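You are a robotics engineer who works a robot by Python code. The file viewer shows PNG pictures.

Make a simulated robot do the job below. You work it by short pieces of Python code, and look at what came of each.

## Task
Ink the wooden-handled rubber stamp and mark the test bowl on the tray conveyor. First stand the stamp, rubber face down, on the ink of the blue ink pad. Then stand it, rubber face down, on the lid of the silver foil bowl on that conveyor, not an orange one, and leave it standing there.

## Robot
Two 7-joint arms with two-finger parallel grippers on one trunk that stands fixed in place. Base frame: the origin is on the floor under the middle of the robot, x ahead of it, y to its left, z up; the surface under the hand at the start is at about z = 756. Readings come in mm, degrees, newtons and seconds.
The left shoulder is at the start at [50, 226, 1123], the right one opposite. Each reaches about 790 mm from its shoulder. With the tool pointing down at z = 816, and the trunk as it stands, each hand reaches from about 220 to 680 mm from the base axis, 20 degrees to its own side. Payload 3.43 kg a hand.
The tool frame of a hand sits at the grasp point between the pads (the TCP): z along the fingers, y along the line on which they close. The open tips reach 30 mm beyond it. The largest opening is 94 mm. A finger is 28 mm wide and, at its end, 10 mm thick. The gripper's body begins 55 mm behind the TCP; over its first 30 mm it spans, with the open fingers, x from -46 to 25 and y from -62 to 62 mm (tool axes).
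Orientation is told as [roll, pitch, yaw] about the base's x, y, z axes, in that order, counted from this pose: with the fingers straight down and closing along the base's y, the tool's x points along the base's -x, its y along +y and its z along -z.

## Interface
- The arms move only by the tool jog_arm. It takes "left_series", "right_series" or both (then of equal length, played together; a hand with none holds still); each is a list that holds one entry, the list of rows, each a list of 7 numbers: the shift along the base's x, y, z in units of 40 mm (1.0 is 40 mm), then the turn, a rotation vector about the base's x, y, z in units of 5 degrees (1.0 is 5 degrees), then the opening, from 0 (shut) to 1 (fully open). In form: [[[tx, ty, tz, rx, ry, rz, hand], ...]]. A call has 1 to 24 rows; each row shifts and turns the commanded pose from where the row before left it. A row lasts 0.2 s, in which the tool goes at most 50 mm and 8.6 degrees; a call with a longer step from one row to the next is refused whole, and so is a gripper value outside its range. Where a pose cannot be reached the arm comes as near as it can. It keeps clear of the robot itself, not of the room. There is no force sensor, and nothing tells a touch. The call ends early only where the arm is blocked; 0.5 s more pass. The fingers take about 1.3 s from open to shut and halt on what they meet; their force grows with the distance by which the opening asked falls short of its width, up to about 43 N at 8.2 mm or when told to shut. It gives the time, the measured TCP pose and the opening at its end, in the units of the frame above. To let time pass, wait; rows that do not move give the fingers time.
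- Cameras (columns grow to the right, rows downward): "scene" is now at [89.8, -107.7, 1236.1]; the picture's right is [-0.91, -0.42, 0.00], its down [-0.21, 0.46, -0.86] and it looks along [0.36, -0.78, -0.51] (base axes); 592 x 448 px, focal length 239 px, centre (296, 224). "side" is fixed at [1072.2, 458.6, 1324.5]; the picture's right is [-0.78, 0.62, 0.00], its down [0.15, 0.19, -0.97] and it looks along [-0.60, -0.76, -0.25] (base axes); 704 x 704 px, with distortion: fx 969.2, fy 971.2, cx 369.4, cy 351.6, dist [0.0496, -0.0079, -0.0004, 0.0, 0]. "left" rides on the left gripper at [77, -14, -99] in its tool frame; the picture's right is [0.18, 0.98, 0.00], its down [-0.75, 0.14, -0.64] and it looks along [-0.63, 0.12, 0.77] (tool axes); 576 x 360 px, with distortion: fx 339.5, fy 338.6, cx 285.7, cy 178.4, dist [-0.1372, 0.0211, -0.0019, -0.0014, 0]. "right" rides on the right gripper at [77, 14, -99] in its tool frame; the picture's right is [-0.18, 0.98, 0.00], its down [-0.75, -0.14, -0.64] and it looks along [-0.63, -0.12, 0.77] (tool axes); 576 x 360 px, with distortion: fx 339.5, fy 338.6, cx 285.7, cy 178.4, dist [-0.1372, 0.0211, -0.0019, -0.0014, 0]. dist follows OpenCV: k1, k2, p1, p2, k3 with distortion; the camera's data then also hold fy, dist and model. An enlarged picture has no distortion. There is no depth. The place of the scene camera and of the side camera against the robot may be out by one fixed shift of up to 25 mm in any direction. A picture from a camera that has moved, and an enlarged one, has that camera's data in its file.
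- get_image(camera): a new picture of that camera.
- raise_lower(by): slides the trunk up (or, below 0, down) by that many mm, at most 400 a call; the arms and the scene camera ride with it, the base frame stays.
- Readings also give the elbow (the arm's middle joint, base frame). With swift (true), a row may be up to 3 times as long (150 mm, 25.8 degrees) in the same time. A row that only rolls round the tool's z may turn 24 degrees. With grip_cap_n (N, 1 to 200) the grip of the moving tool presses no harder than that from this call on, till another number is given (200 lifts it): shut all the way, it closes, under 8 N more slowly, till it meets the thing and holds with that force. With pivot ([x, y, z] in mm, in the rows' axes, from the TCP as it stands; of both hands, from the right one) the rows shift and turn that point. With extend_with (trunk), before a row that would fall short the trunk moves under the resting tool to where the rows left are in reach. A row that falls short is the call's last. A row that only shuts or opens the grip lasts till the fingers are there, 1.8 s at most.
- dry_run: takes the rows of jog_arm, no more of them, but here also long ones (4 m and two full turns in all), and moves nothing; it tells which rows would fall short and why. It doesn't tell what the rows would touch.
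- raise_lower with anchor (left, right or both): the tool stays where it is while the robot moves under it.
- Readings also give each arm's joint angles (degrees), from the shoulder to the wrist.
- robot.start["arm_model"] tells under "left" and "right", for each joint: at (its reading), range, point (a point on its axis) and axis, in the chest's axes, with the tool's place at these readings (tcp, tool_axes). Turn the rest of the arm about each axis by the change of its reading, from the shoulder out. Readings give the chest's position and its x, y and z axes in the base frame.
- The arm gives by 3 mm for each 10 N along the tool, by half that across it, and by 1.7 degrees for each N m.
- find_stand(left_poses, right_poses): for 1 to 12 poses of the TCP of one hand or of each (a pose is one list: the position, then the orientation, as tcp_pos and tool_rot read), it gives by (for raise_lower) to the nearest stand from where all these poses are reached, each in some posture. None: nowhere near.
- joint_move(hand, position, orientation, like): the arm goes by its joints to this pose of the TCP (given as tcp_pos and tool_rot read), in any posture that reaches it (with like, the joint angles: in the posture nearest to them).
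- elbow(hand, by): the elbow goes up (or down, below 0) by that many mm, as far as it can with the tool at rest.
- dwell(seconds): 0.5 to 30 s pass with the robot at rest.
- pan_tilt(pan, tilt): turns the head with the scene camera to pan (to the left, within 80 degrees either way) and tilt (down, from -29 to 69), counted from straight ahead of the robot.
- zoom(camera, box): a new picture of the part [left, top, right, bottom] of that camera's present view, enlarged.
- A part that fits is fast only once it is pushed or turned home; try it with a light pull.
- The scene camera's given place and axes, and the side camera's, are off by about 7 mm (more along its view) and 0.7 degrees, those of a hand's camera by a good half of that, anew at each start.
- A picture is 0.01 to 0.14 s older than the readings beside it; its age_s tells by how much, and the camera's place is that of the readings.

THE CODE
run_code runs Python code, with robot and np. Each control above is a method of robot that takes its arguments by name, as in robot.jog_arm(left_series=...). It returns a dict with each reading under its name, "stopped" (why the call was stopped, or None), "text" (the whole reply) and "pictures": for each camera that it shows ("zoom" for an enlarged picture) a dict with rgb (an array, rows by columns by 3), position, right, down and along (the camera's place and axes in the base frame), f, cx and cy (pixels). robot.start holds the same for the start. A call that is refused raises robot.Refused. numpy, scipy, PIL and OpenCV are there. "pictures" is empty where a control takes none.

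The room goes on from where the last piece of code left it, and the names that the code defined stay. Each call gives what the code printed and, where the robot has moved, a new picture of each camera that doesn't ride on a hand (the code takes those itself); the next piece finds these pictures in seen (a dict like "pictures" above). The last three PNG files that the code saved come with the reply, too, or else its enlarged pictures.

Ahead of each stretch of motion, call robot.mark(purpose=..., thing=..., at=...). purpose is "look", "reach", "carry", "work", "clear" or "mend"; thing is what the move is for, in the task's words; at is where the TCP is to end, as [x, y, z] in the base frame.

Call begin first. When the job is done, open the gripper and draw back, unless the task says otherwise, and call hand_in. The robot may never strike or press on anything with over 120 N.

Request:
begin()

```text
The code runs in /workdir/runs/start0.
t: 0.0
left_tcp_pos: [403.1, -69.7, 1112.4]
left_tool_rot: [0.0, 0.0, 0.1]
left_gripper_width: 94.3
left_joint angles: [102.8, -1.4, -71.4, 76.6, 98.9, -110.5, 81.7]
left_elbow: [343.4, 197.0, 1195.5]
right_tcp_pos: [354.4, -416.0, 1081.3]
right_tool_rot: [0.1, 0.0, 0.0]
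right_gripper_width: 93.9
right_joint angles: [-3.3, 111.7, 15.7, 106.8, -65.7, 94.6, -158.5]
right_elbow: [76.2, -506.3, 1235.7]
trunk travel left (down, up): [-150.0, 117.0]
chest position: [0.7, -0.2, 1122.2]
chest axes: [[1.0, 0.0, 0.0], [0.0, 1.0, 0.0], [0.0, 0.0, 1.0]]
head pan, tilt: [-65.2, 30.7]
at 0 s; pictures: scene, side
```

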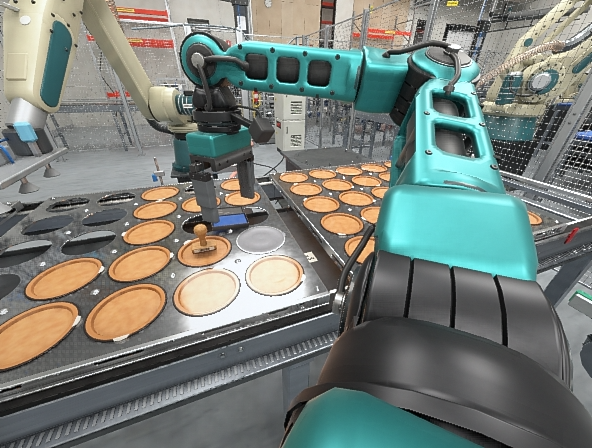

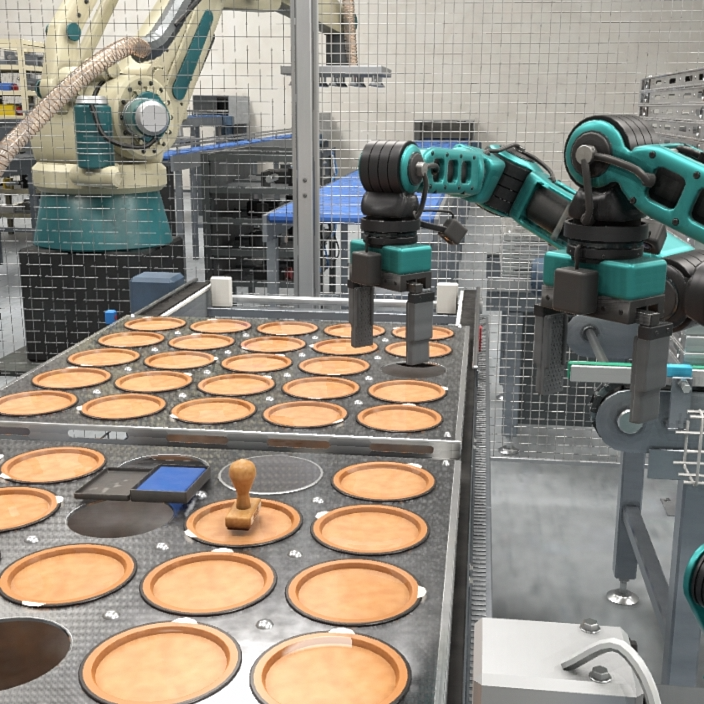

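```python
import numpy as np, cv2
from PIL import Image
print(robot.start.keys())
for k,v in robot.start['pictures'].items():
    print(k,{a:b for a,b in v.items() if a!='rgb'})
print(robot.start['arm_model'])
z1=robot.zoom(camera='side',box=[50,400,350,600])
z2=robot.zoom(camera='scene',box=[160,185,310,295])
for z in (z1,z2):
    v=z['pictures']['zoom'];print({a:b for a,b in v.items() if a!='rgb'},v['rgb'].shape)
r=robot.get_image(camera='right')
v=r['pictures']['right'];print({a:b for a,b in v.items() if a!='rgb'})
Image.fromarray(z1['pictures']['zoom']['rgb']).save('a.png')
Image.fromarray(z2['pictures']['zoom']['rgb']).save('b.png')
Image.fromarray(v['rgb']).save('c.png')
```

```text
dict_keys(['stopped', 'text', 't', 'left_tcp_pos', 'left_tool_rot', 'left_gripper_width', 'left_joint angles', 'left_elbow', 'right_tcp_pos', 'right_tool_rot', 'right_gripper_width', 'right_joint angles', 'right_elbow', 'trunk travel left (down, up)', 'chest position', 'chest axes', 'head pan, tilt', 'pictures', 'arm_model'])
scene {'position': array([  89.8, -107.7, 1236.1]), 'right': array([-0.9076, -0.4198,  0.    ]), 'down': array([-0.2143,  0.4634, -0.8599]), 'along': array([ 0.361 , -0.7804, -0.5105]), 'f': 239.0, 'cx': 296.0, 'cy': 224.0, 'age_s': 0.049}
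right {'position': array([ 278.1, -400.9, 1179.1]), 'right': array([1.834e-01, 9.830e-01, 1.000e-04]), 'down': array([ 0.7532, -0.1406,  0.6425]), 'along': array([ 0.6317, -0.1178, -0.7663]), 'f': 339.5, 'cx': 285.7, 'cy': 178.4, 'fy': 338.6, 'dist': array([-0.1372,  0.0211, -0.0019, -0.0014,  0.    ]), 'model': 'radial', 'age_s': 0.037}
left {'position': array([ 326.5,  -82.3, 1211.1]), 'right': array([-1.863e-01,  9.825e-01, -5.000e-04]), 'down': array([0.7544, 0.1434, 0.6406]), 'along': array([ 0.6294,  0.1189, -0.7679]), 'f': 339.5, 'cx': 285.7, 'cy': 178.4, 'fy': 338.6, 'dist': array([-0.1372,  0.0211, -0.0019, -0.0014,  0.    ]), 'model': 'radial', 'age_s': 0.035}
side {'position': array([1072.2,  458.6, 1324.5]), 'right': array([-0.7816,  0.6238,  0.    ]), 'down': array([ 0.1547,  0.1939, -0.9687]), 'along': array([-0.6043, -0.7572, -0.2481]), 'f': 969.2, 'cx': 369.4, 'cy': 351.6, 'fy': 971.2, 'dist': array([ 0.0496, -0.0079, -0.0004,  0.    ,  0.    ]), 'model': 'radial', 'age_s': 0.093}
{'left': {'at': [102.79, -1.41, -71.38, 76.57, 98.87, -110.48, 81.75], 'range': [[-66.0, 170.0], [-23.0, 147.0], [-147.0, 147.0], [2.0, 144.0], [-164.0, 164.0], [-115.0, 115.0], [-172.0, 172.0]], 'point': [[50.0, 161.2, 0.0], [50.0, 225.6, 0.0], [138.9, 223.4, 20.2], [344.3, 199.2, 73.4], [376.4, 115.9, 109.1], [403.5, -69.5, 178.9], [403.5, -69.5, 123.9]], 'axis': [[0.0, -1.0, 0.0], [-0.2214, 0.0, 0.9752], [-0.9749, 0.0246, -0.2213], [0.2021, -0.3193, -0.9259], [-0.1355, 0.9272, -0.3493], [-0.9895, -0.1445, 0.0004], [0.0004, -0.0005, 1.0]], 'slides': [False, False, False, False, False, False, False], 'tcp': [403.5, -69.4, -11.1], 'tool_axes': [[-1.0, -0.0009, 0.0004], [-0.0009, 1.0, 0.0005], [-0.0004, 0.0005, -1.0]]}, 'right': {'at': [-3.33, 111.73, 15.74, 106.84, -65.69, 94.59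, -158.52], 'range': [[-66.0, 170.0], [-23.0, 147.0], [-147.0, 147.0], [2.0, 144.0], [-164.0, 164.0], [-115.0, 115.0], [-172.0, 172.0]], 'point': [[50.0, -161.2, 0.0], [50.0, -225.6, 0.0], [52.0, -310.3, 33.7], [76.0, -505.8, 116.2], [169.4, -488.7, 131.9], [354.8, -415.7, 148.0], [354.8, -415.7, 93.0]], 'axis': [[0.0, -1.0, 0.0], [-0.9983, 0.0, 0.058], [0.0215, -0.929, 0.3695], [-0.2189, 0.3563, 0.9084], [0.9275, 0.3652, 0.0802], [-0.3664, 0.9305, -0.0001], [0.0001, 0.0, -1.0]], 'slides': [False, False, False, False, False, False, False], 'tcp': [354.8, -415.7, -42.0], 'tool_axes': [[-1.0, -0.0002, -0.0001], [-0.0002, 1.0, 0.0], [0.0001, 0.0, -1.0]]}}
{'position': array([1072.2,  458.6, 1324.5]), 'right': array([-0.7816,  0.6238,  0.    ]), 'down': array([ 0.1547,  0.1939, -0.9687]), 'along': array([-0.6043, -0.7572, -0.2481]), 'f': 2287.1, 'cx': 749.6, 'cy': 3.6, 'age_s': 0.093} (704, 704, 3)
{'position': array([  89.8, -107.7, 1236.1]), 'right': array([-0.9076, -0.4198,  0.    ]), 'down': array([-0.2143,  0.4634, -0.8599]), 'along': array([ 0.361 , -0.7804, -0.5105]), 'f': 943.4, 'cx': 536.7, 'cy': 160.9, 'age_s': 0.049} (448, 592, 3)
{'position': array([ 278.1, -400.9, 1179.1]), 'right': array([1.834e-01, 9.830e-01, 1.000e-04]), 'down': array([ 0.7532, -0.1406,  0.6425]), 'along': array([ 0.6317, -0.1178, -0.7663]), 'f': 339.5, 'cx': 285.7, 'cy': 178.4, 'fy': 338.6, 'dist': array([-0.1372,  0.0211, -0.0019, -0.0014,  0.    ]), 'model': 'radial', 'age_s': 0.037}
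at 0 s; pictures: a.png, b.png, c.png
```

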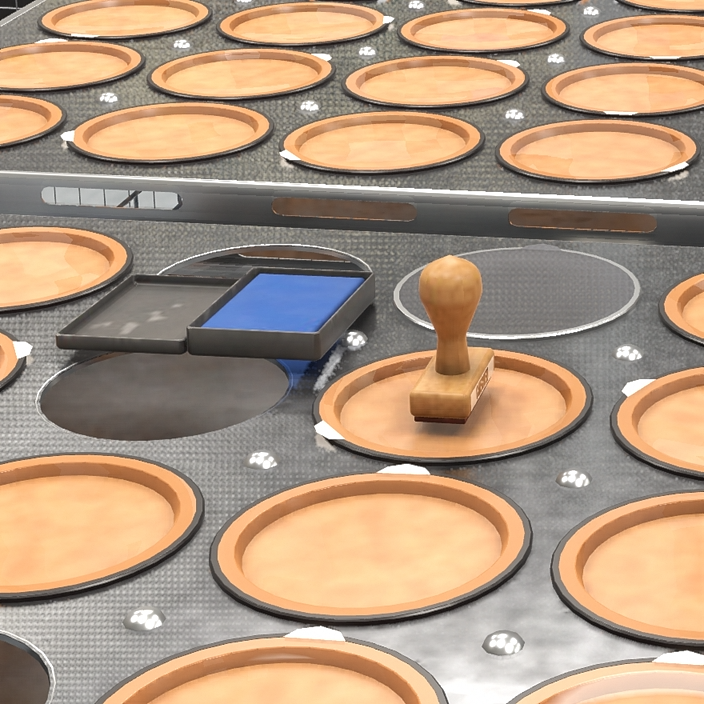

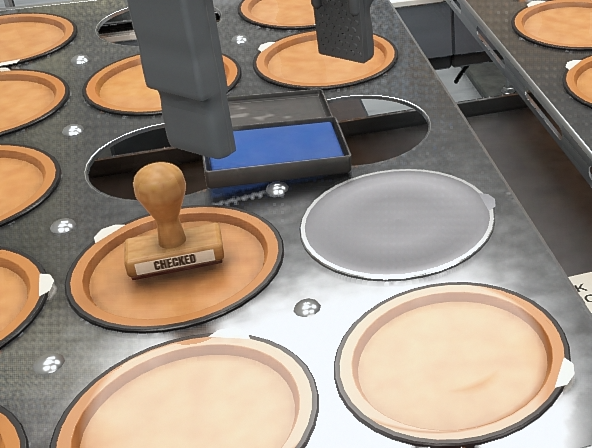

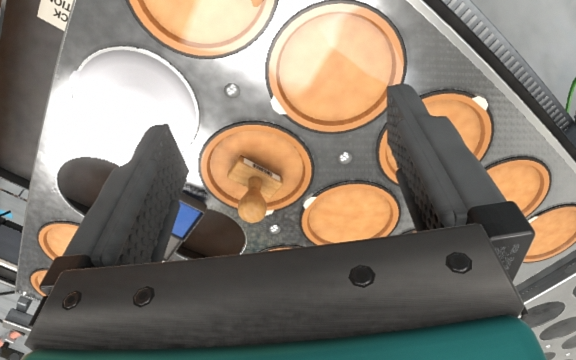

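```python
def info(v): return {a:b for a,b in v.items() if a!='rgb'}
def Z(cam,box,name=None):
    v=robot.zoom(camera=cam,box=box)['pictures']['zoom']
    if name: Image.fromarray(v['rgb']).save(name)
    return v
s1=Z('side',[185,440,305,560],'a.png')
c1=Z('scene',[165,205,255,273],'b.png')
r1=Z('right',[195,135,315,235],'c.png')
for v in (s1,c1,r1): print(info(v),v['rgb'].shape)
```

```text
{'position': array([1072.2,  458.6, 1324.5]), 'right': array([-0.7816,  0.6238,  0.    ]), 'down': array([ 0.1547,  0.1939, -0.9687]), 'along': array([-0.6043, -0.7572, -0.2481]), 'f': 5698.6, 'cx': 1081.9, 'cy': -517.1, 'age_s': 0.093} (704, 704, 3)
{'position': array([  89.8, -107.7, 1236.1]), 'right': array([-0.9076, -0.4198,  0.    ]), 'down': array([-0.2143,  0.4634, -0.8599]), 'along': array([ 0.361 , -0.7804, -0.5105]), 'f': 1572.3, 'cx': 861.7, 'cy': 125.3, 'age_s': 0.049} (448, 592, 3)
{'position': array([ 278.1, -400.9, 1179.1]), 'right': array([1.834e-01, 9.830e-01, 1.000e-04]), 'down': array([ 0.7532, -0.1406,  0.6425]), 'along': array([ 0.6317, -0.1178, -0.7663]), 'f': 1199.2, 'cx': 398.1, 'cy': 154.9, 'age_s': 0.037} (358, 576, 3)
at 0 s; pictures: a.png, b.png, c.png
```

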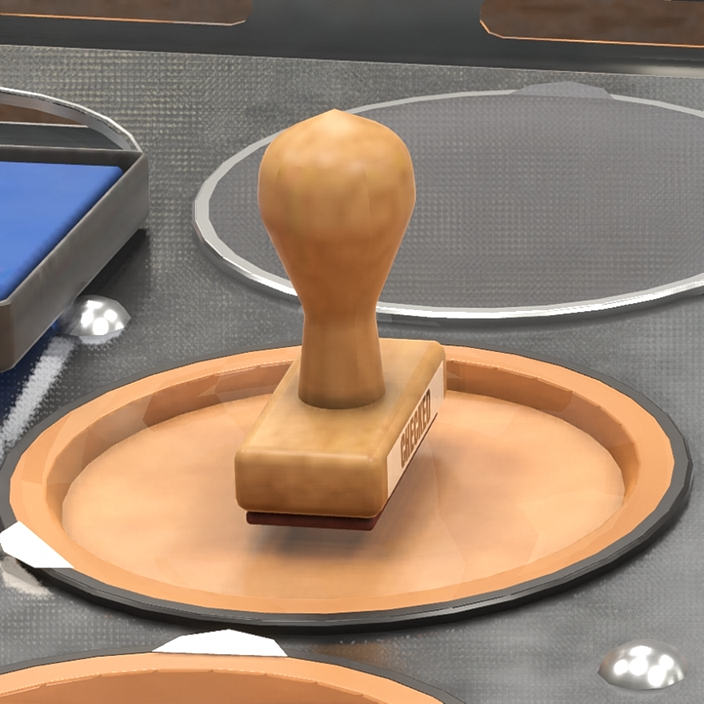

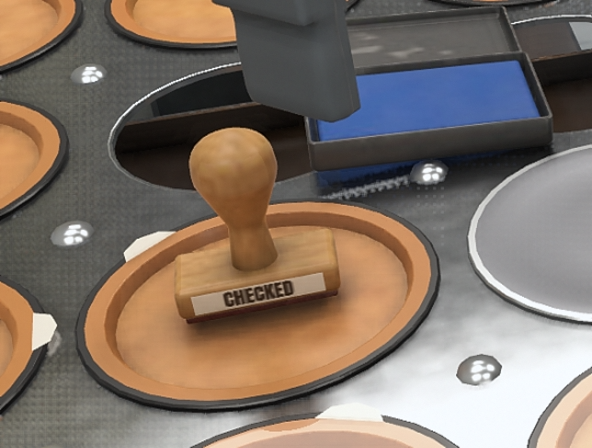

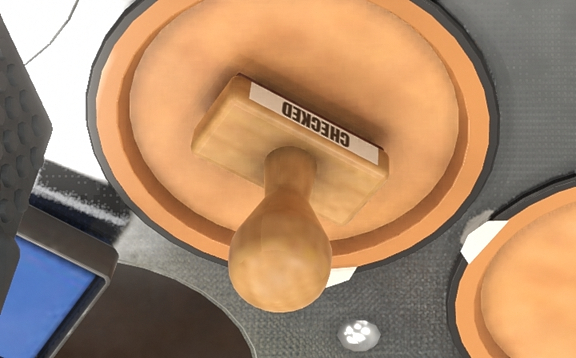

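```python
L0=robot.get_image(camera='left')['pictures']['left']
Image.fromarray(L0['rgb']).resize((1152,720),Image.LANCZOS).save('a.png')
R0=robot.get_image(camera='right')['pictures']['right']
Image.fromarray(R0['rgb']).resize((1152,720),Image.LANCZOS).save('b.png')
s2=Z('side',[330,230,450,380],'c.png')
print(info(s2))
```

```text
{'position': array([1072.2,  458.6, 1324.5]), 'right': array([-0.7816,  0.6238,  0.    ]), 'down': array([ 0.1547,  0.1939, -0.9687]), 'along': array([-0.6043, -0.7572, -0.2481]), 'f': 4561.4, 'cx': 254.9, 'cy': 570.5, 'age_s': 0.093}
at 0 s; pictures: a.png, b.png, c.png
```

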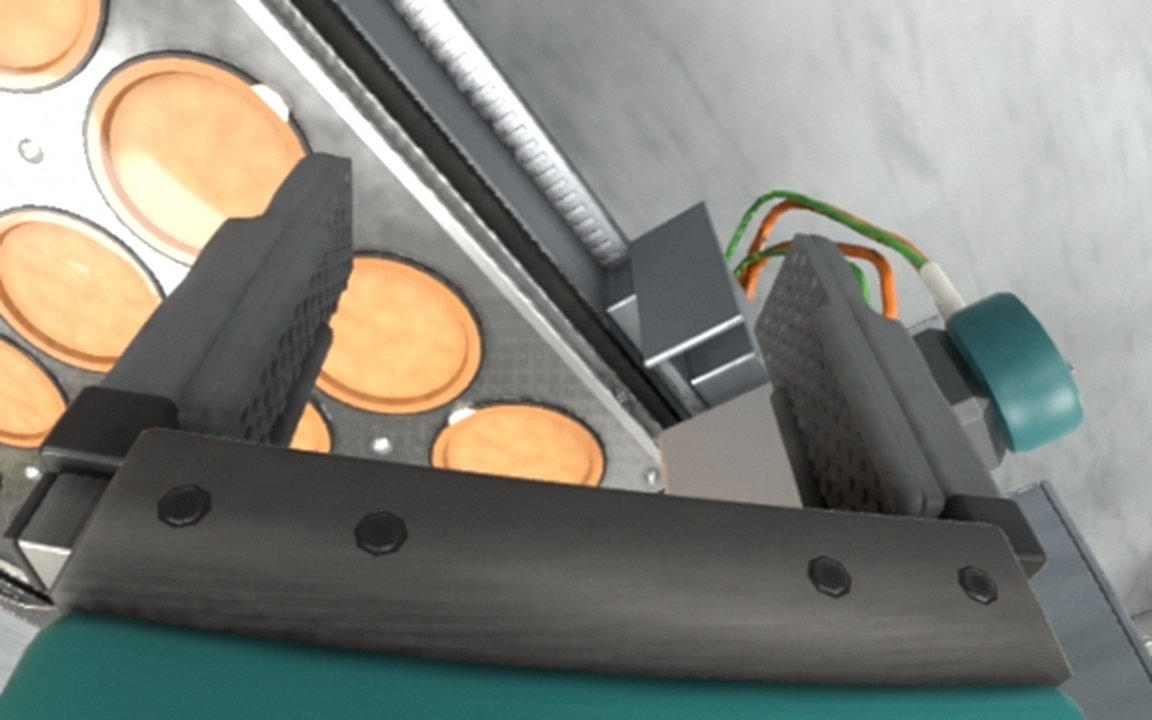

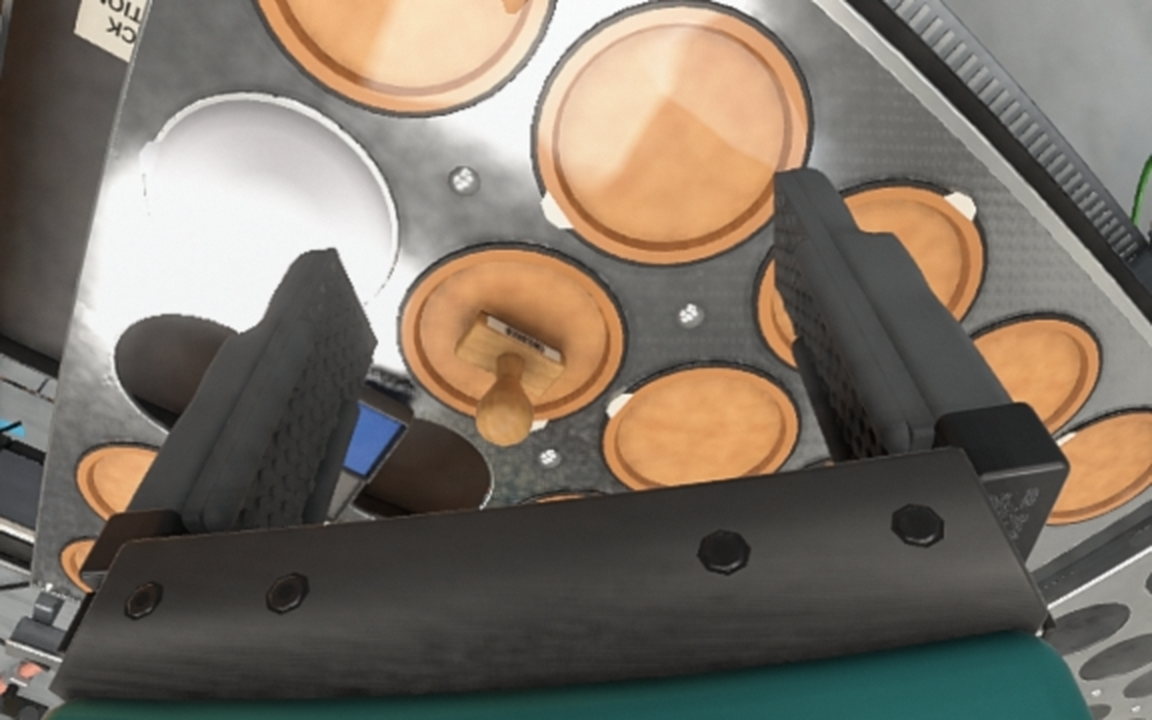

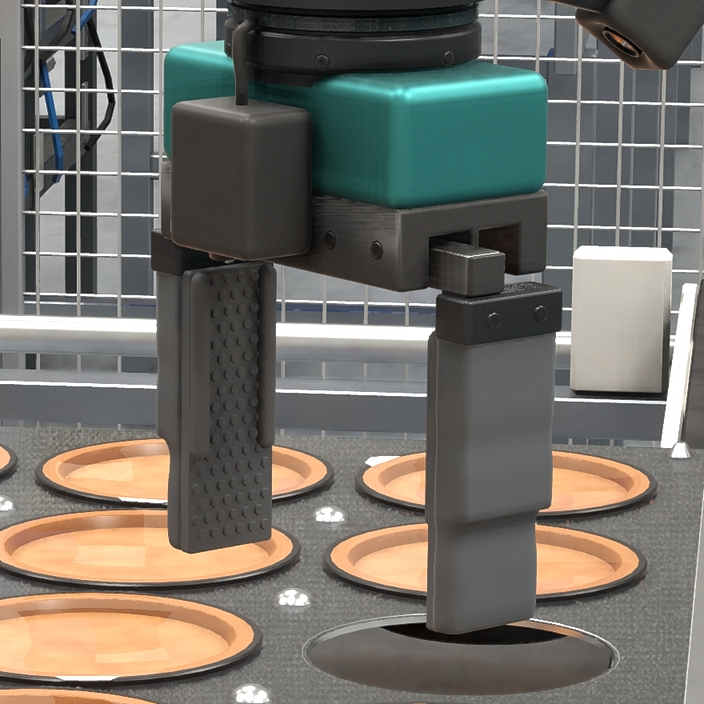

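```python
from scipy.spatial.transform import Rotation as Rot
from scipy.optimize import least_squares
def ray(v,u,w):
    if 'dist' in v:
        K=np.array([[v['f'],0,v['cx']],[0,v['fy'],v['cy']],[0,0,1]])
        x,y=cv2.undistortPointsIter(np.array([[[u,w]]],float),K,np.array(v['dist'],float),None,None,(3,100,1e-9))[0,0]
    else:
        x=(u-v['cx'])/v['f'];y=(w-v['cy'])/v['f']
    d=v['right']*x+v['down']*y+v['along']
    return np.array(v['position'],float),d/np.linalg.norm(d)
def proj(v,P):
    P=np.atleast_2d(np.array(P,float))-v['position']
    c=np.stack([P@v['right'],P@v['down'],P@v['along']],1)
    if 'dist' in v:
        K=np.array([[v['f'],0,v['cx']],[0,v['fy'],v['cy']],[0,0,1]])
        return cv2.projectPoints(c,np.zeros(3),np.zeros(3),K,np.array(v['dist'],float))[0][:,0]
    return np.stack([c[:,0]/c[:,2]*v['f']+v['cx'],c[:,1]/c[:,2]*v['f']+v['cy']],1)
def tri(*obs):
    A=np.zeros((3,3));b=np.zeros(3);rs=[ray(*o) for o in obs]
    for p,d in rs:
        M=np.eye(3)-np.outer(d,d);A+=M;b+=M@p
    X=np.linalg.solve(A,b)
    return X.round(1),[round(float(np.linalg.norm(np.cross(X-p,d))),1) for p,d in rs]
def onz(v,u,w,z):
    p,d=ray(v,u,w);return p+d*(z-p[2])/d[2]
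print('knob',tri((s1,337,188),(c1,233,166),(r1,280,260)),tri((s1,337,188),(r1,280,260)),tri((c1,233,166),(r1,280,260)),tri((s1,337,188),(c1,233,166)))
print('labelTL',tri((s1,388,457),(c1,191,297),(r1,379,164)))
print('labelTR',tri((s1,443,360),(c1,323,273),(r1,249,98)))
print('rivet',tri((s1,641,668),(c1,72,236),(R0,344.5,157.5)))
print('rivet',tri((s1,100,320),(c1,429,174)))
print('rivet',tri((c1,479,372),(R0,231.5,90)))
print('rivet',tri((c1,88,75),(r1,358,334)))
T=np.array([354.4,-416.0,1081.3])
for sy in(-1,1):
    for sx in (-1,1):
        for th in (47,57):
            print(sx,sy,th,proj(s2,T+[14*sx,th*sy,-30]).round(0),proj(R0,T+[14*sx,th*sy,-30]).round(0)*2, proj(c1,T+[14*sx,th*sy,-30]).round(0))
```

```text
knob (array([ 526.5, -476.8,  910.6]), [9.8, 3.1, 10.4]) (array([ 524.6, -479. ,  910.1]), [9.9, 9.9]) (array([ 549.2, -491.5,  895.6]), [0.2, 0.2]) (array([ 524.1, -469.4,  909.8]), [4.2, 4.2])
labelTL (array([ 533.9, -448.3,  863.5]), [9.4, 2.6, 9.4])
labelTR (array([ 498.8, -484. ,  862.9]), [9.6, 3.1, 10.0])
rivet (array([ 525.7, -381.9,  876.3]), [39.4, 49.7, 13.5])
rivet (array([ 522.8, -572.8,  847.1]), [3.9, 3.9])
rivet (array([ 430.8, -488.6,  831.1]), [3.0, 3.0])
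rivet (array([ 555.7, -457.3,  944.9]), [14.6, 14.6])
-1 -1 47 [[244. 468.]] [[342. 236.]] [[595. -77.]]
-1 -1 57 [[221. 461.]] [[300. 244.]] [[614. -89.]]
1 -1 47 [[160. 483.]] [[386. 334.]] [[516. -93.]]
1 -1 57 [[137. 476.]] [[348. 340.]] [[ 536. -104.]]
-1 1 47 [[478. 534.]] [[784. 160.]] [[385.  61.]]
-1 1 57 [[505. 542.]] [[832. 154.]] [[358.  79.]]
1 1 47 [[393. 551.]] [[782. 274.]] [[297.  39.]]
1 1 57 [[419. 559.]] [[826. 268.]] [[269.  56.]]
at 0 s; pictures: none, as the robot has not moved
```

```python
s3=Z('side',[70,410,220,560],'a.png')
c2=Z('scene',[190,175,290,251],'b.png')
s4=Z('side',[525,280,685,440],'c.png')
TL=np.array([403.1,-69.7,1112.4])
for sy in(-1,1):
    for sx in (-1,1):
        for th in (47,57):
            print(sx,sy,th,proj(s4,TL+[14*sx,th*sy,-30]).round(0),proj(L0,TL+[14*sx,th*sy,-30]).round(0)*2,proj(c2,T+[14*sx,th*sy,-30]).round(0))
```

```text
-1 -1 47 [[140. 396.]] [[348. 158.]] [[387. 108.]]
-1 -1 57 [[104. 387.]] [[298. 152.]] [[404.  97.]]
1 -1 47 [[ 51. 419.]] [[348. 274.]] [[317.  94.]]
1 -1 57 [[ 15. 409.]] [[304. 266.]] [[334.  83.]]
-1 1 47 [[510. 497.]] [[786. 234.]] [[199. 231.]]
-1 1 57 [[553. 508.]] [[828. 242.]] [[175. 247.]]
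1 1 47 [[420. 523.]] [[744. 334.]] [[120. 211.]]
1 1 57 [[464. 535.]] [[782. 340.]] [[ 95. 227.]]
at 0 s; pictures: a.png, b.png, c.png
```

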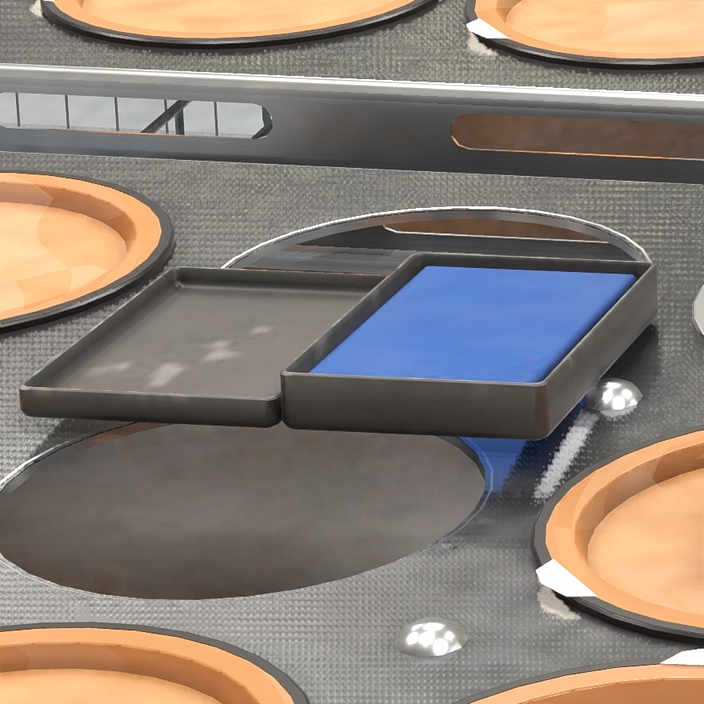

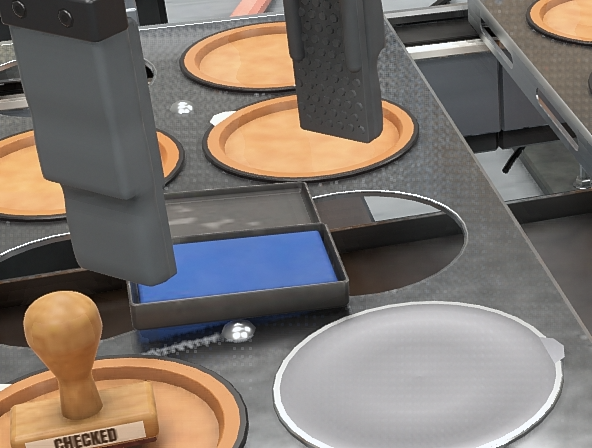

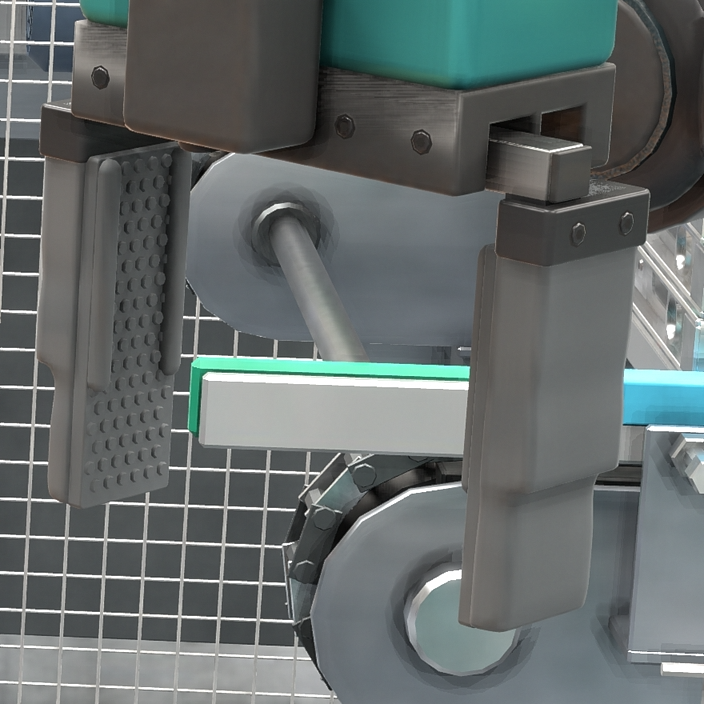

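```python
zs=z1['pictures']['zoom'];zc=z2['pictures']['zoom']
def corr(v,x,frame=None):
    w=dict(v);R=Rot.from_rotvec(np.radians(x[3:6]))
    w['position']=np.array(v['position'])+x[:3]
    for k in('right','down','along'): w[k]=R.apply(v[k])
    return w
def fp(T,sx,sy,th): return T+[14*sx,th*sy,-30]
known=[('side',s2,fp(T,-1,-1,47),(271,541)),('side',s2,fp(T,1,-1,47),(188,552)),('side',s2,fp(T,1,1,57),(443,634)),('side',s2,fp(T,-1,1,57),(535,624)),
('scene',c2,fp(T,-1,-1,47),(368,142)),('scene',c2,fp(T,1,-1,47),(299,128)),('scene',c2,fp(T,-1,1,47),(177,275)),('scene',c2,fp(T,-1,1,57),(155,287)),('scene',c2,fp(T,1,1,57),(76,265)),
('right',R0,fp(T,-1,-1,47),(165,124.5)),('right',R0,fp(T,1,-1,47),(188,172.5)),('right',R0,fp(T,-1,1,47),(387.5,86)),
('side',s4,fp(TL,-1,-1,47),(168,486)),('side',s4,fp(TL,1,-1,47),(82,507)),('side',s4,fp(TL,1,-1,57),(49,498)),('side',s4,fp(TL,1,1,47),(459,623)),('side',s4,fp(TL,1,1,57),(498,632)),('side',s4,fp(TL,-1,1,57),(585,606))]
ties={
'A':[('scene',c1,(479,370)),('side',zs,(628,353)),('right',R0,(231.3,89.8))],
'B':[('scene',zc,(51,364)),('side',s1,(641,666)),('right',R0,(344.3,157.3))],
'C':[('scene',c1,(72,234)),('side',s3,(432,638)),('right',r1,(358,334))],
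'D':[('scene',c1,(429,173)),('side',s1,(99,319))],
'knob':[('side',s1,(337,188)),('scene',c1,(233,168)),('right',r1,(280,260))],
'lTL':[('side',s1,(388,457)),('scene',c1,(191,297)),('right',r1,(379,164))],
'lTR':[('side',s1,(443,360)),('scene',c1,(323,273)),('right',r1,(249,98))],
'lBL':[('side',s1,(388,494)),('scene',c1,(195,315)),('right',r1,(379,149))],
'lBR':[('side',s1,(443,394)),('scene',c1,(325,291)),('right',r1,(251,82))],
'pNR':[('side',s3,(545,385)),('scene',c2,(133,307)),('right',r1,(111,279))],
'pFR':[('side',s3,(655,262)),('scene',c2,(348,281))],
'pFL':[('side',s3,(413,254)),('scene',c2,(326,223))],
'iFR':[('side',s3,(636,275)),('scene',c2,(338,281))],
'iFL':[('side',s3,(427,266)),('scene',c2,(319,231))],
}
names=list(ties)
def cams(x): return {'side':np.r_[x[0:3]+x[18:21],x[3:6]],'scene':np.r_[x[6:9]+x[18:21],x[9:12]],'right':x[12:18]}
def res(x):
    C=cams(x);r=[]
    for c,v,P,uv in known:
        w=corr(v,C[c]);d=np.linalg.norm(P-w['position'])
        r+=list((proj(w,P)[0]-uv)/v['f']*d/1.0)
    for i,n in enumerate(names):
        P=x[21+3*i:24+3*i]
        for c,v,uv in ties[n]:
            w=corr(v,C[c]);d=np.linalg.norm(P-w['position'])
            r+=list((proj(w,P)[0]-uv)/v['f']*d/0.7)
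    r+=list(x[0:3]/5)+list(x[3:6]/.5)+list(x[6:9]/5)+list(x[9:12]/.5)+list(x[12:15]/2.5)+list(x[15:18]/.3)+list(x[18:21]/14)
    return np.array(r)
x0=np.r_[np.zeros(21),np.concatenate([tri(*[(v,*uv) for c,v,uv in ties[n]])[0] for n in names])]
sol=least_squares(res,x0);x=sol.x
np.set_printoptions(suppress=True,precision=2,linewidth=150)
print(sol.cost,cams(x),x[18:21])
cov=np.linalg.inv(sol.jac.T@sol.jac)
for i,n in enumerate(names): print(n,x[21+3*i:24+3*i],np.sqrt(np.diag(cov))[21+3*i:24+3*i])
print(res(x))
CAM=cams(x)
```

```text
9.57357029618089 {'side': array([-0.66, -6.97, 12.22, -0.02,  0.41,  0.24]), 'scene': array([-3.21, -5.11, 11.36, -0.19,  0.31, -0.04]), 'right': array([-1.12,  2.15, -2.38,  0.12, -0.04,  0.01])} [-1.82 -5.68 11.08]
A [ 414.25 -479.38  858.7 ] [0.93 1.05 1.09]
B [ 521.04 -373.75  857.73] [1.14 1.13 1.14]
C [ 628.04 -479.26  858.78] [1.3  1.5  1.46]
D [ 520.37 -584.18  859.09] [1.11 1.62 1.36]
knob [ 521.7  -479.64  921.37] [0.98 1.09 1.08]
lTL [ 528.45 -451.59  875.46] [1.07 1.16 1.17]
lTR [ 493.74 -486.51  875.25] [1.   1.14 1.13]
lBL [ 528.58 -451.55  867.26] [1.09 1.18 1.18]
lBR [ 493.76 -486.28  867.19] [1.01 1.16 1.15]
pNR [ 557.43 -553.24  881.59] [1.09 1.43 1.31]
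pFR [ 482.52 -629.54  875.04] [1.08 1.72 1.33]
pFL [ 532.07 -680.04  873.73] [1.15 2.01 1.49]
iFR [ 488.93 -629.4   873.05] [1.08 1.73 1.34]
iFL [ 531.61 -672.46  872.34] [1.15 1.97 1.48]
[-0.1  -0.42 -0.37  0.72  0.99  0.65 -0.46 -1.23  0.26  0.35 -0.08 -0.02  0.44 -0.99 -0.3   0.34 -0.32  0.39  0.24 -0.52  0.22  0.13 -0.18 -0.08
  0.74 -0.15 -0.02  0.29 -0.7  -0.11 -0.85 -0.4   0.05  0.42  0.58  0.06  0.44  0.29 -0.14 -0.2   0.31  0.33 -0.16 -0.2   0.1   0.1  -0.13 -0.16
  0.6   0.41 -0.17 -0.13  0.51  0.55 -0.01  0.29 -0.14 -0.26 -0.    0.18  0.22 -0.23  0.25  0.03 -0.09 -0.44 -0.18  0.66 -0.33  0.19 -0.08 -0.18
 -0.4   0.08 -0.29 -0.33  0.06  0.05 -0.13 -0.09 -0.12 -0.09  0.33  0.66  0.17 -0.79  0.19 -0.    0.05  0.03 -0.53 -0.21 -0.39 -0.44  0.11  0.22
  0.01 -0.25  0.09  0.2   0.01 -0.22 -0.14 -0.29 -0.01  0.33  0.06  0.12  0.   -0.14  0.23 -0.26  0.23 -0.04  0.82  0.47 -0.28  0.11  0.05 -0.38
  0.62 -0.08 -0.45  0.86 -0.95  0.39 -0.14  0.03 -0.13 -0.41  0.79]
at 0 s; pictures: none, as the robot has not moved
```

```python
c3=Z('scene',[205,200,260,242],'a.png')
s5=Z('side',[125,435,225,535],'b.png')
s6=Z('side',[210,415,330,535],'c.png')
```

```text
at 0 s; pictures: a.png, b.png, c.png
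```

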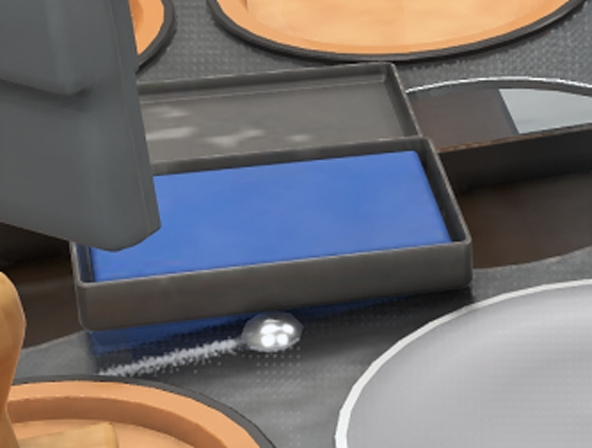

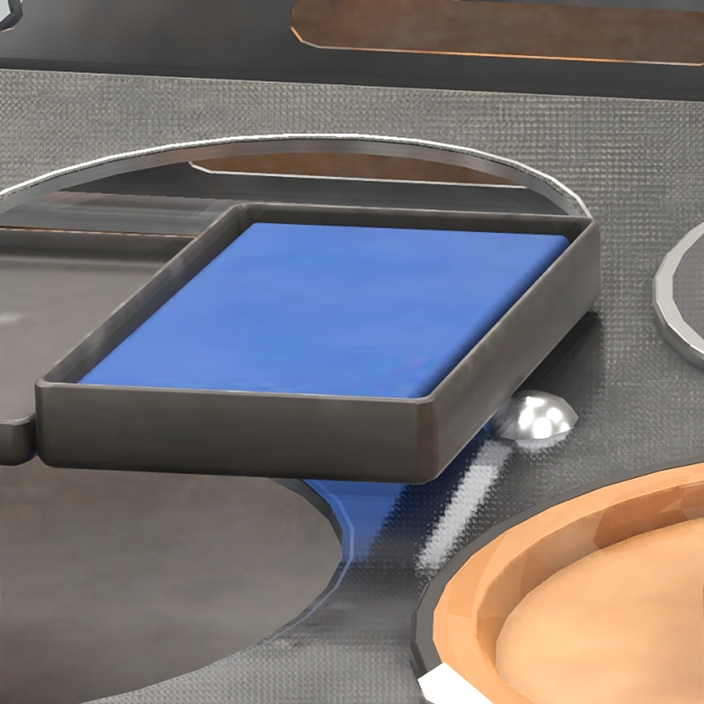

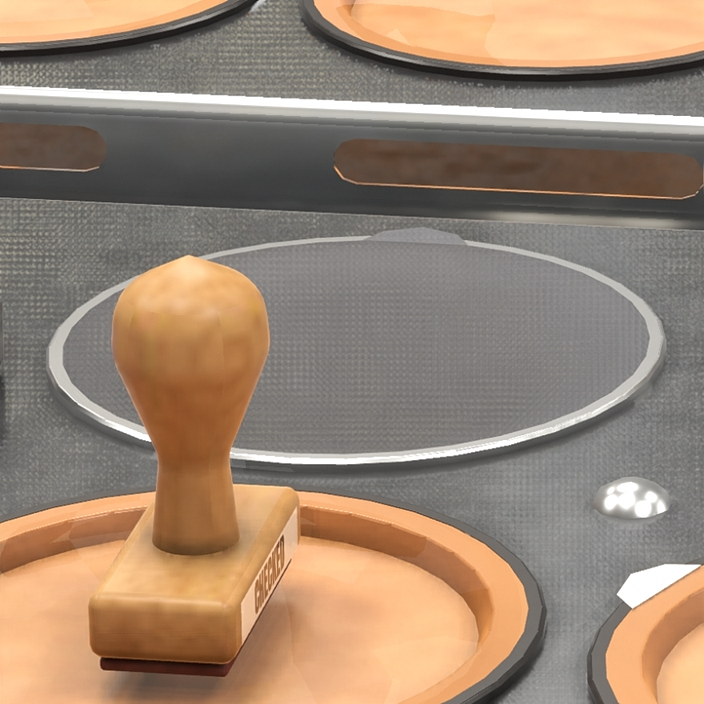

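```python
S=lambda v:corr(v,CAM['side']);Cc=lambda v:corr(v,CAM['scene']);Rr=lambda v:corr(v,CAM['right'])
print('NR',tri((S(s5),432,400),(Cc(c3),80,287)))
print('NRb',tri((S(s5),432,483),(Cc(c3),85,331)))
print('FR',tri((S(s5),597,218),(Cc(c3),470,243)))
print('FRb',tri((S(s5),600,308),(Cc(c3),472,288)))
print('FL',tri((S(s5),241,204),(Cc(c3),428,137)))
print('iFR',tri((S(s5),567,236),(Cc(c3),451,240)))
print('iFL',tri((S(s5),254,223),(Cc(c3),416,151)))
print('lidFL',tri((S(s3),177,268),(Cc(c3),392,62)))
for z in (874,878,881):
    P=[onz(S(s5),*uv,z) for uv in [(39,382),(432,400),(597,218),(241,204)]]
    print(z,np.array(P),[np.linalg.norm(P[i]-P[(i+1)%4]).round(1) for i in range(4)])
# silver rim
def circ(obs):
    def f(p):
        return [np.linalg.norm(onz(v,u,w,p[2])[:2]-p[:2])-p[3] for v,u,w in obs]
    s=least_squares(f,[420,-580,858,65]);return s.x,np.abs(s.fun).max()
obs=[(S(s6),*uv) for uv in [(48,360),(663,338),(340,464),(340,236),(560,261),(100,290),(100,425),(560,422)]]+[(Cc(c2),*uv) for uv in [(274,395),(563,375),(420,301),(330,325),(520,327),(300,445)]]
print('silver',circ(obs))
obs=[(S(s1),*uv) for uv in [(692,478),(330,626),(150,363),(550,361),(100,603),(600,578)]]+[(Cc(c1),*uv) for uv in [(77,330),(439,275),(210,411),(310,198),(400,355)]]+[(Rr(r1),*uv) for uv in [(87,105),(498,115),(140,212),(450,215),(115,25)]]
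print('orange',circ(obs))
print('apex',tri((S(s1),335,110),(Cc(c1),232,128)))
print('rubber near-right bottom',tri((S(s1),373,530),(Cc(c1),190,323)))
for z in(860,862,864):print(z,onz(S(s1),373,530,z),onz(S(s1),247,524,z),onz(Cc(c1),190,324,z),onz(Cc(c1),337,295,z))
```

```text
NR (array([ 557.4, -553.3,  881.9]), [0.1, 0.1])
NRb (array([ 558.4, -552.9,  867.2]), [0.4, 0.4])
FR (array([ 482.5, -629.4,  874.8]), [0.2, 0.2])
FRb (array([ 483.4, -628.9,  858.3]), [1.0, 1.0])
FL (array([ 531.5, -678.2,  874.5]), [0.0, 0.0])
iFR (array([ 489.3, -629.4,  873.4]), [0.4, 0.4])
iFL (array([ 531.9, -672.1,  872.6]), [0.0, 0.0])
lidFL (array([ 582.3, -728.3,  867. ]), [0.3, 0.3])
874 [[ 599.46 -620.32  874.  ]
 [ 548.51 -570.6   874.  ]
 [ 481.3  -631.82  874.  ]
 [ 530.95 -679.33  874.  ]] [np.float64(71.2), np.float64(90.9), np.float64(68.7), np.float64(90.4)]
878 [[ 603.54 -611.05  878.  ]
 [ 553.03 -561.76  878.  ]
 [ 486.4  -622.45  878.  ]
 [ 535.62 -669.55  878.  ]] [np.float64(70.6), np.float64(90.1), np.float64(68.1), np.float64(89.6)]
881 [[ 606.6  -604.1   881.  ]
 [ 556.42 -555.13  881.  ]
 [ 490.23 -615.43  881.  ]
 [ 539.13 -662.22  881.  ]] [np.float64(70.1), np.float64(89.5), np.float64(67.7), np.float64(89.1)]
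silver (array([ 415.06, -586.79,  860.99,   69.87]), np.float64(4.528336832561493))
orange (array([ 521.32, -480.28,  859.18,   70.65]), np.float64(4.572420547201389))
apex (array([ 520.5, -482. ,  937.6]), [0.6, 0.6])
rubber near-right bottom (array([ 532.7, -451.4,  861.3]), [0.5, 0.5])
860 [ 531.57 -452.75  860.  ] [ 549.85 -470.44  860.  ] [ 534.32 -452.74  860.  ] [ 494.71 -492.54  860.  ]
862 [ 533.83 -448.96  862.  ] [ 552.03 -466.57  862.  ] [ 532.01 -450.98  862.  ] [ 492.61 -490.58  862.  ]
864 [ 536.1  -445.17  864.  ] [ 554.22 -462.7   864.  ] [ 529.7  -449.23  864.  ] [ 490.5  -488.62  864.  ]
at 0 s; pictures: none, as the robot has not moved
```

```python
def RR(rpy): return Rot.from_euler('xyz',rpy,degrees=True)
B0=np.diag([-1.,1,-1])
def axes(R): return R.as_matrix()@B0
def rows_from(poses,p0,R0_):
    rows=[]
    for p,R,g in poses:
        rows.append([float(a) for a in np.r_[(np.array(p)-p0)/40,np.degrees((R*R0_.inv()).as_rotvec())/5,g]])
        p0,R0_=np.array(p),R
    return rows
def seg(p0,Ra,g0,p1,Rb,g1,n,ease=True):
    out=[];rv=(Rb*Ra.inv()).as_rotvec()
    for i in range(1,n+1):
        s=i/n
        if ease: s=(1-np.cos(np.pi*s))/2
        out.append((np.array(p0)+(np.array(p1)-p0)*s,Rot.from_rotvec(rv*s)*Ra,g0+(g1-g0)*s))
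    return out
Rg=RR([0,-25,-44.8]);zt=axes(Rg)[:,2];print(zt)
knob=np.array([521.7,-479.9,921.4])
Pg=knob-10*zt;Ppre=Pg-55*zt
p0=np.array(robot.start['right_tcp_pos']);Rs=RR(robot.start['right_tool_rot'])
Ppad=Pg+[540.3-521.7,-620.1+479.9,15];Psil=Pg+[415-521.7,-586+479.9,0]
poses=[(Ppre,Rg,.65),(Pg,Rg,.65),(Pg+[0,0,45],Rg,.3),(Ppad+[0,0,35],Rg,.3),(Ppad,Rg,.3),(Ppad+[0,0,35],Rg,.3),(Psil+[0,0,40],Rg,.3),(Psil,Rg,.3),(Psil-80*zt,Rg,.3)]
print(Pg,Ppre,Ppad,Psil)
print(robot.dry_run(right_series=[rows_from(poses,p0,Rs)])['text'])
```

```text
[ 0.3  -0.3  -0.91]
[ 518.7  -476.92  930.46] [ 502.21 -460.54  980.31] [ 537.3  -617.12  945.46] [ 412.   -583.02  930.46]
every row is in reach
at 0 s; pictures: scene, side
```

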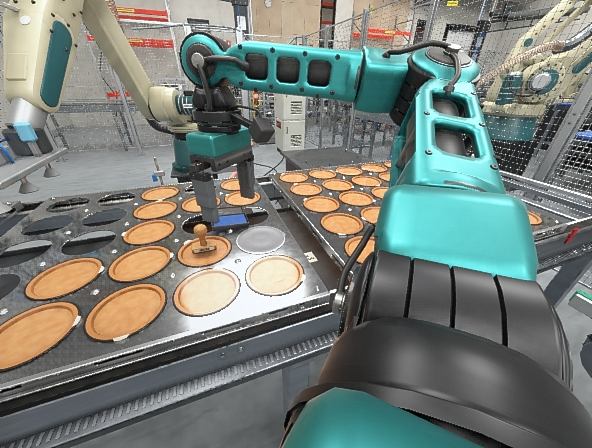

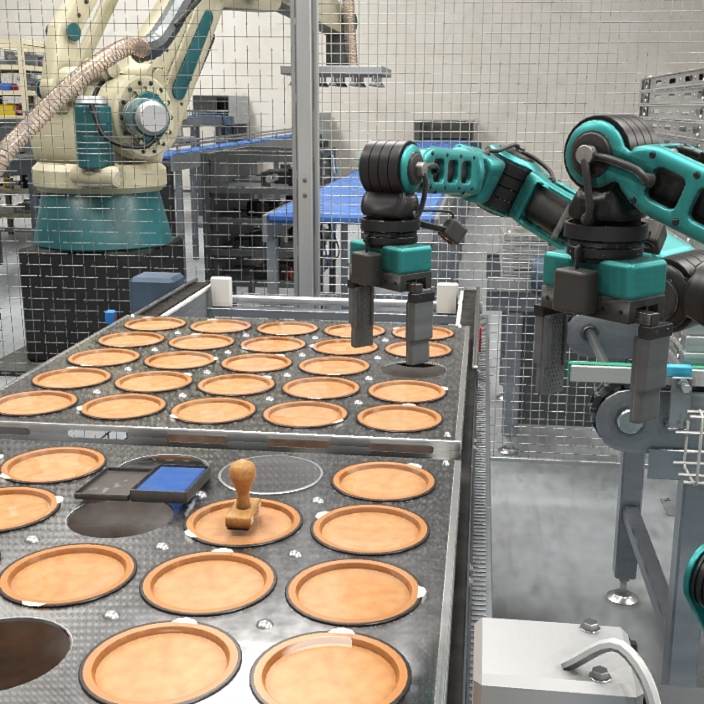

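```python
cur=dict(p=p0.copy(),R=Rs,g=1.0)
def play(poses,**kw):
    rows=rows_from(poses,cur['p'],cur['R'])
    r=robot.jog_arm(right_series=[rows],**kw)
    cur.update(p=np.array(poses[-1][0],float),R=poses[-1][1],g=poses[-1][2])
    print({k:r[k] for k in('stopped','t','right_tcp_pos','right_tool_rot','right_gripper_width','right_joint angles','chest position')},'cmd',cur['p'],cur['R'].as_euler('xyz',degrees=True))
    return r
robot.mark(purpose='reach',thing='rubber stamp',at=[float(a) for a in Pg])
r=play(seg(cur['p'],cur['R'],1.0,Ppre,Rg,0.65,10))
R1=robot.get_image(camera='right')['pictures']['right']
im=cv2.resize(R1['rgb'],None,fx=2,fy=2,interpolation=cv2.INTER_CUBIC)
for P in [knob,[520.5,-482,937.6],[528.45,-451.59,875.46],[493.74,-486.51,875.25],[557.4,-553.3,881.9],[482.5,-629.4,874.8],[531.5,-678.2,874.5]]:
    u=proj(R1,P)[0]*2;cv2.circle(im,(int(u[0]),int(u[1])),3,(255,0,0),-1)
Image.fromarray(im).save('a.png')
s7=Z('side',[150,340,370,560],'b.png')
```

```text
{'stopped': None, 't': 2.6, 'right_tcp_pos': [505.7, -461.6, 979.3], 'right_tool_rot': [-0.2, -25.2, -44.7], 'right_gripper_width': 61.1, 'right_joint angles': [-37.0, 128.2, 17.6, 94.2, -86.0, 55.3, -106.1], 'chest position': [0.7, -0.2, 1122.2]} cmd [ 502.21 -460.54  980.31] [  0.  -25.  -44.8]
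at 3 s; pictures: scene, side, a.png, b.png
```

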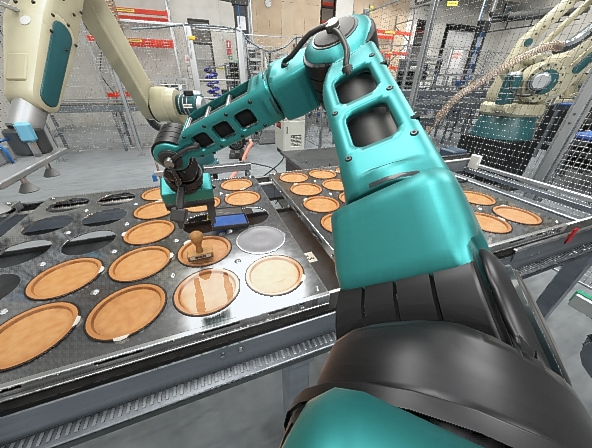

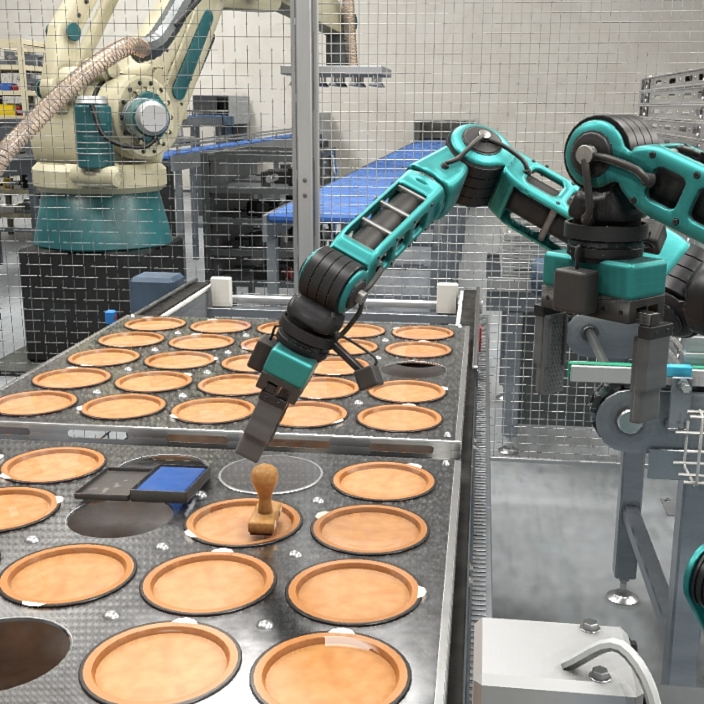

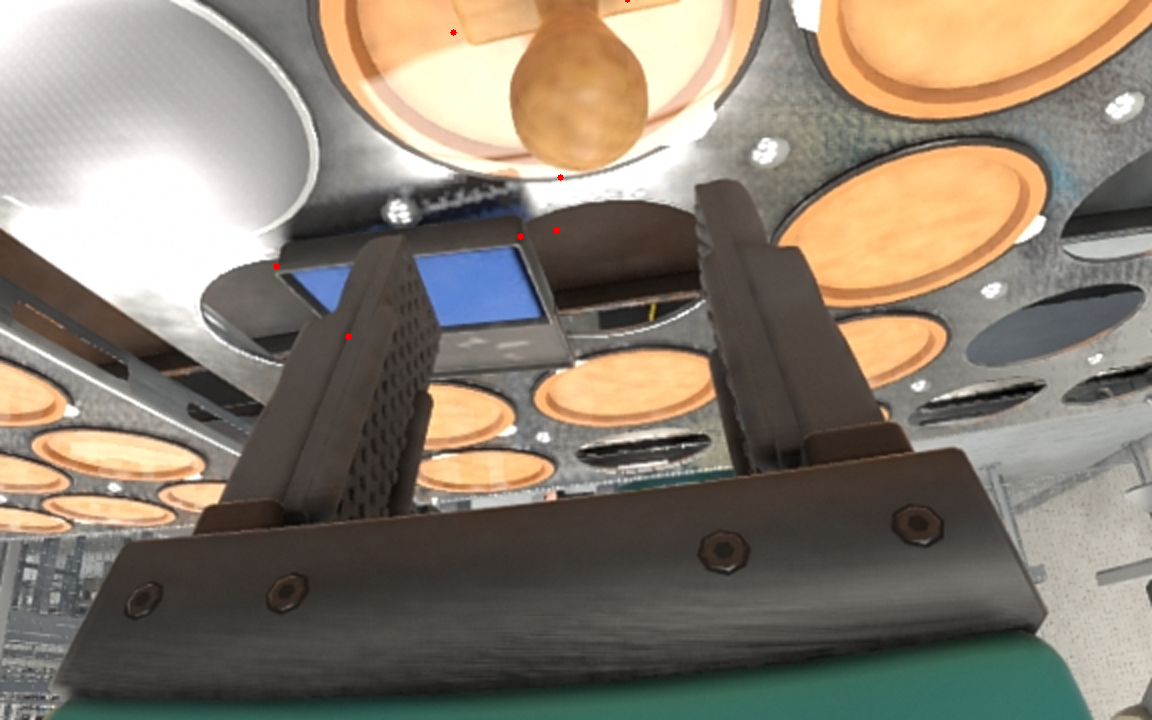

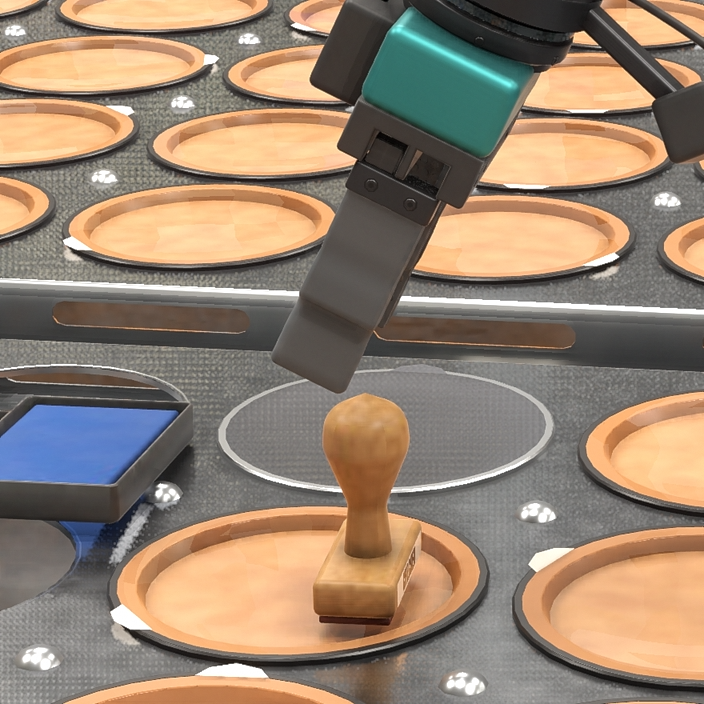

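```python
import time
q=robot.zoom(camera='side',box=[205,435,325,555]);s8=q['pictures']['zoom'];print(q['text'])
Image.fromarray(s8['rgb']).save('a.png')
c4=Z('scene',[160,210,240,270],'b.png')
q=robot.get_image(camera='right');R2=q['pictures']['right'];print(info(R1),info(R2),q['text'])
r2=Z('right',[200,0,380,112],'c.png')
s9=Z('side',[150,340,370,560])
d=np.abs(s9['rgb'].astype(int)-s7['rgb']).mean(2);print(d[390:630,300:430].mean(),d[390:630,500:630].mean())
```

```text
5.88 times; it has an f, cx and cy of its own
{'position': array([ 435.6, -370.9, 1038.2]), 'right': array([0.81, 0.58, 0.08]), 'down': array([ 0.19, -0.39,  0.9 ]), 'along': array([ 0.56, -0.72, -0.42]), 'f': 339.5, 'cx': 285.7, 'cy': 178.4, 'fy': 338.6, 'dist': array([-0.14,  0.02, -0.  , -0.  ,  0.  ]), 'model': 'radial', 'age_s': 0.044} {'position': array([ 435.6, -370.9, 1038.2]), 'right': array([0.81, 0.58, 0.08]), 'down': array([ 0.19, -0.39,  0.9 ]), 'along': array([ 0.56, -0.72, -0.42]), 'f': 339.5, 'cx': 285.7, 'cy': 178.4, 'fy': 338.6, 'dist': array([-0.14,  0.02, -0.  , -0.  ,  0.  ]), 'model': 'radial', 'age_s': 0.044} taken
0.8332051282051282 0.8224252136752136
at 3 s; pictures: a.png, b.png, c.png
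```

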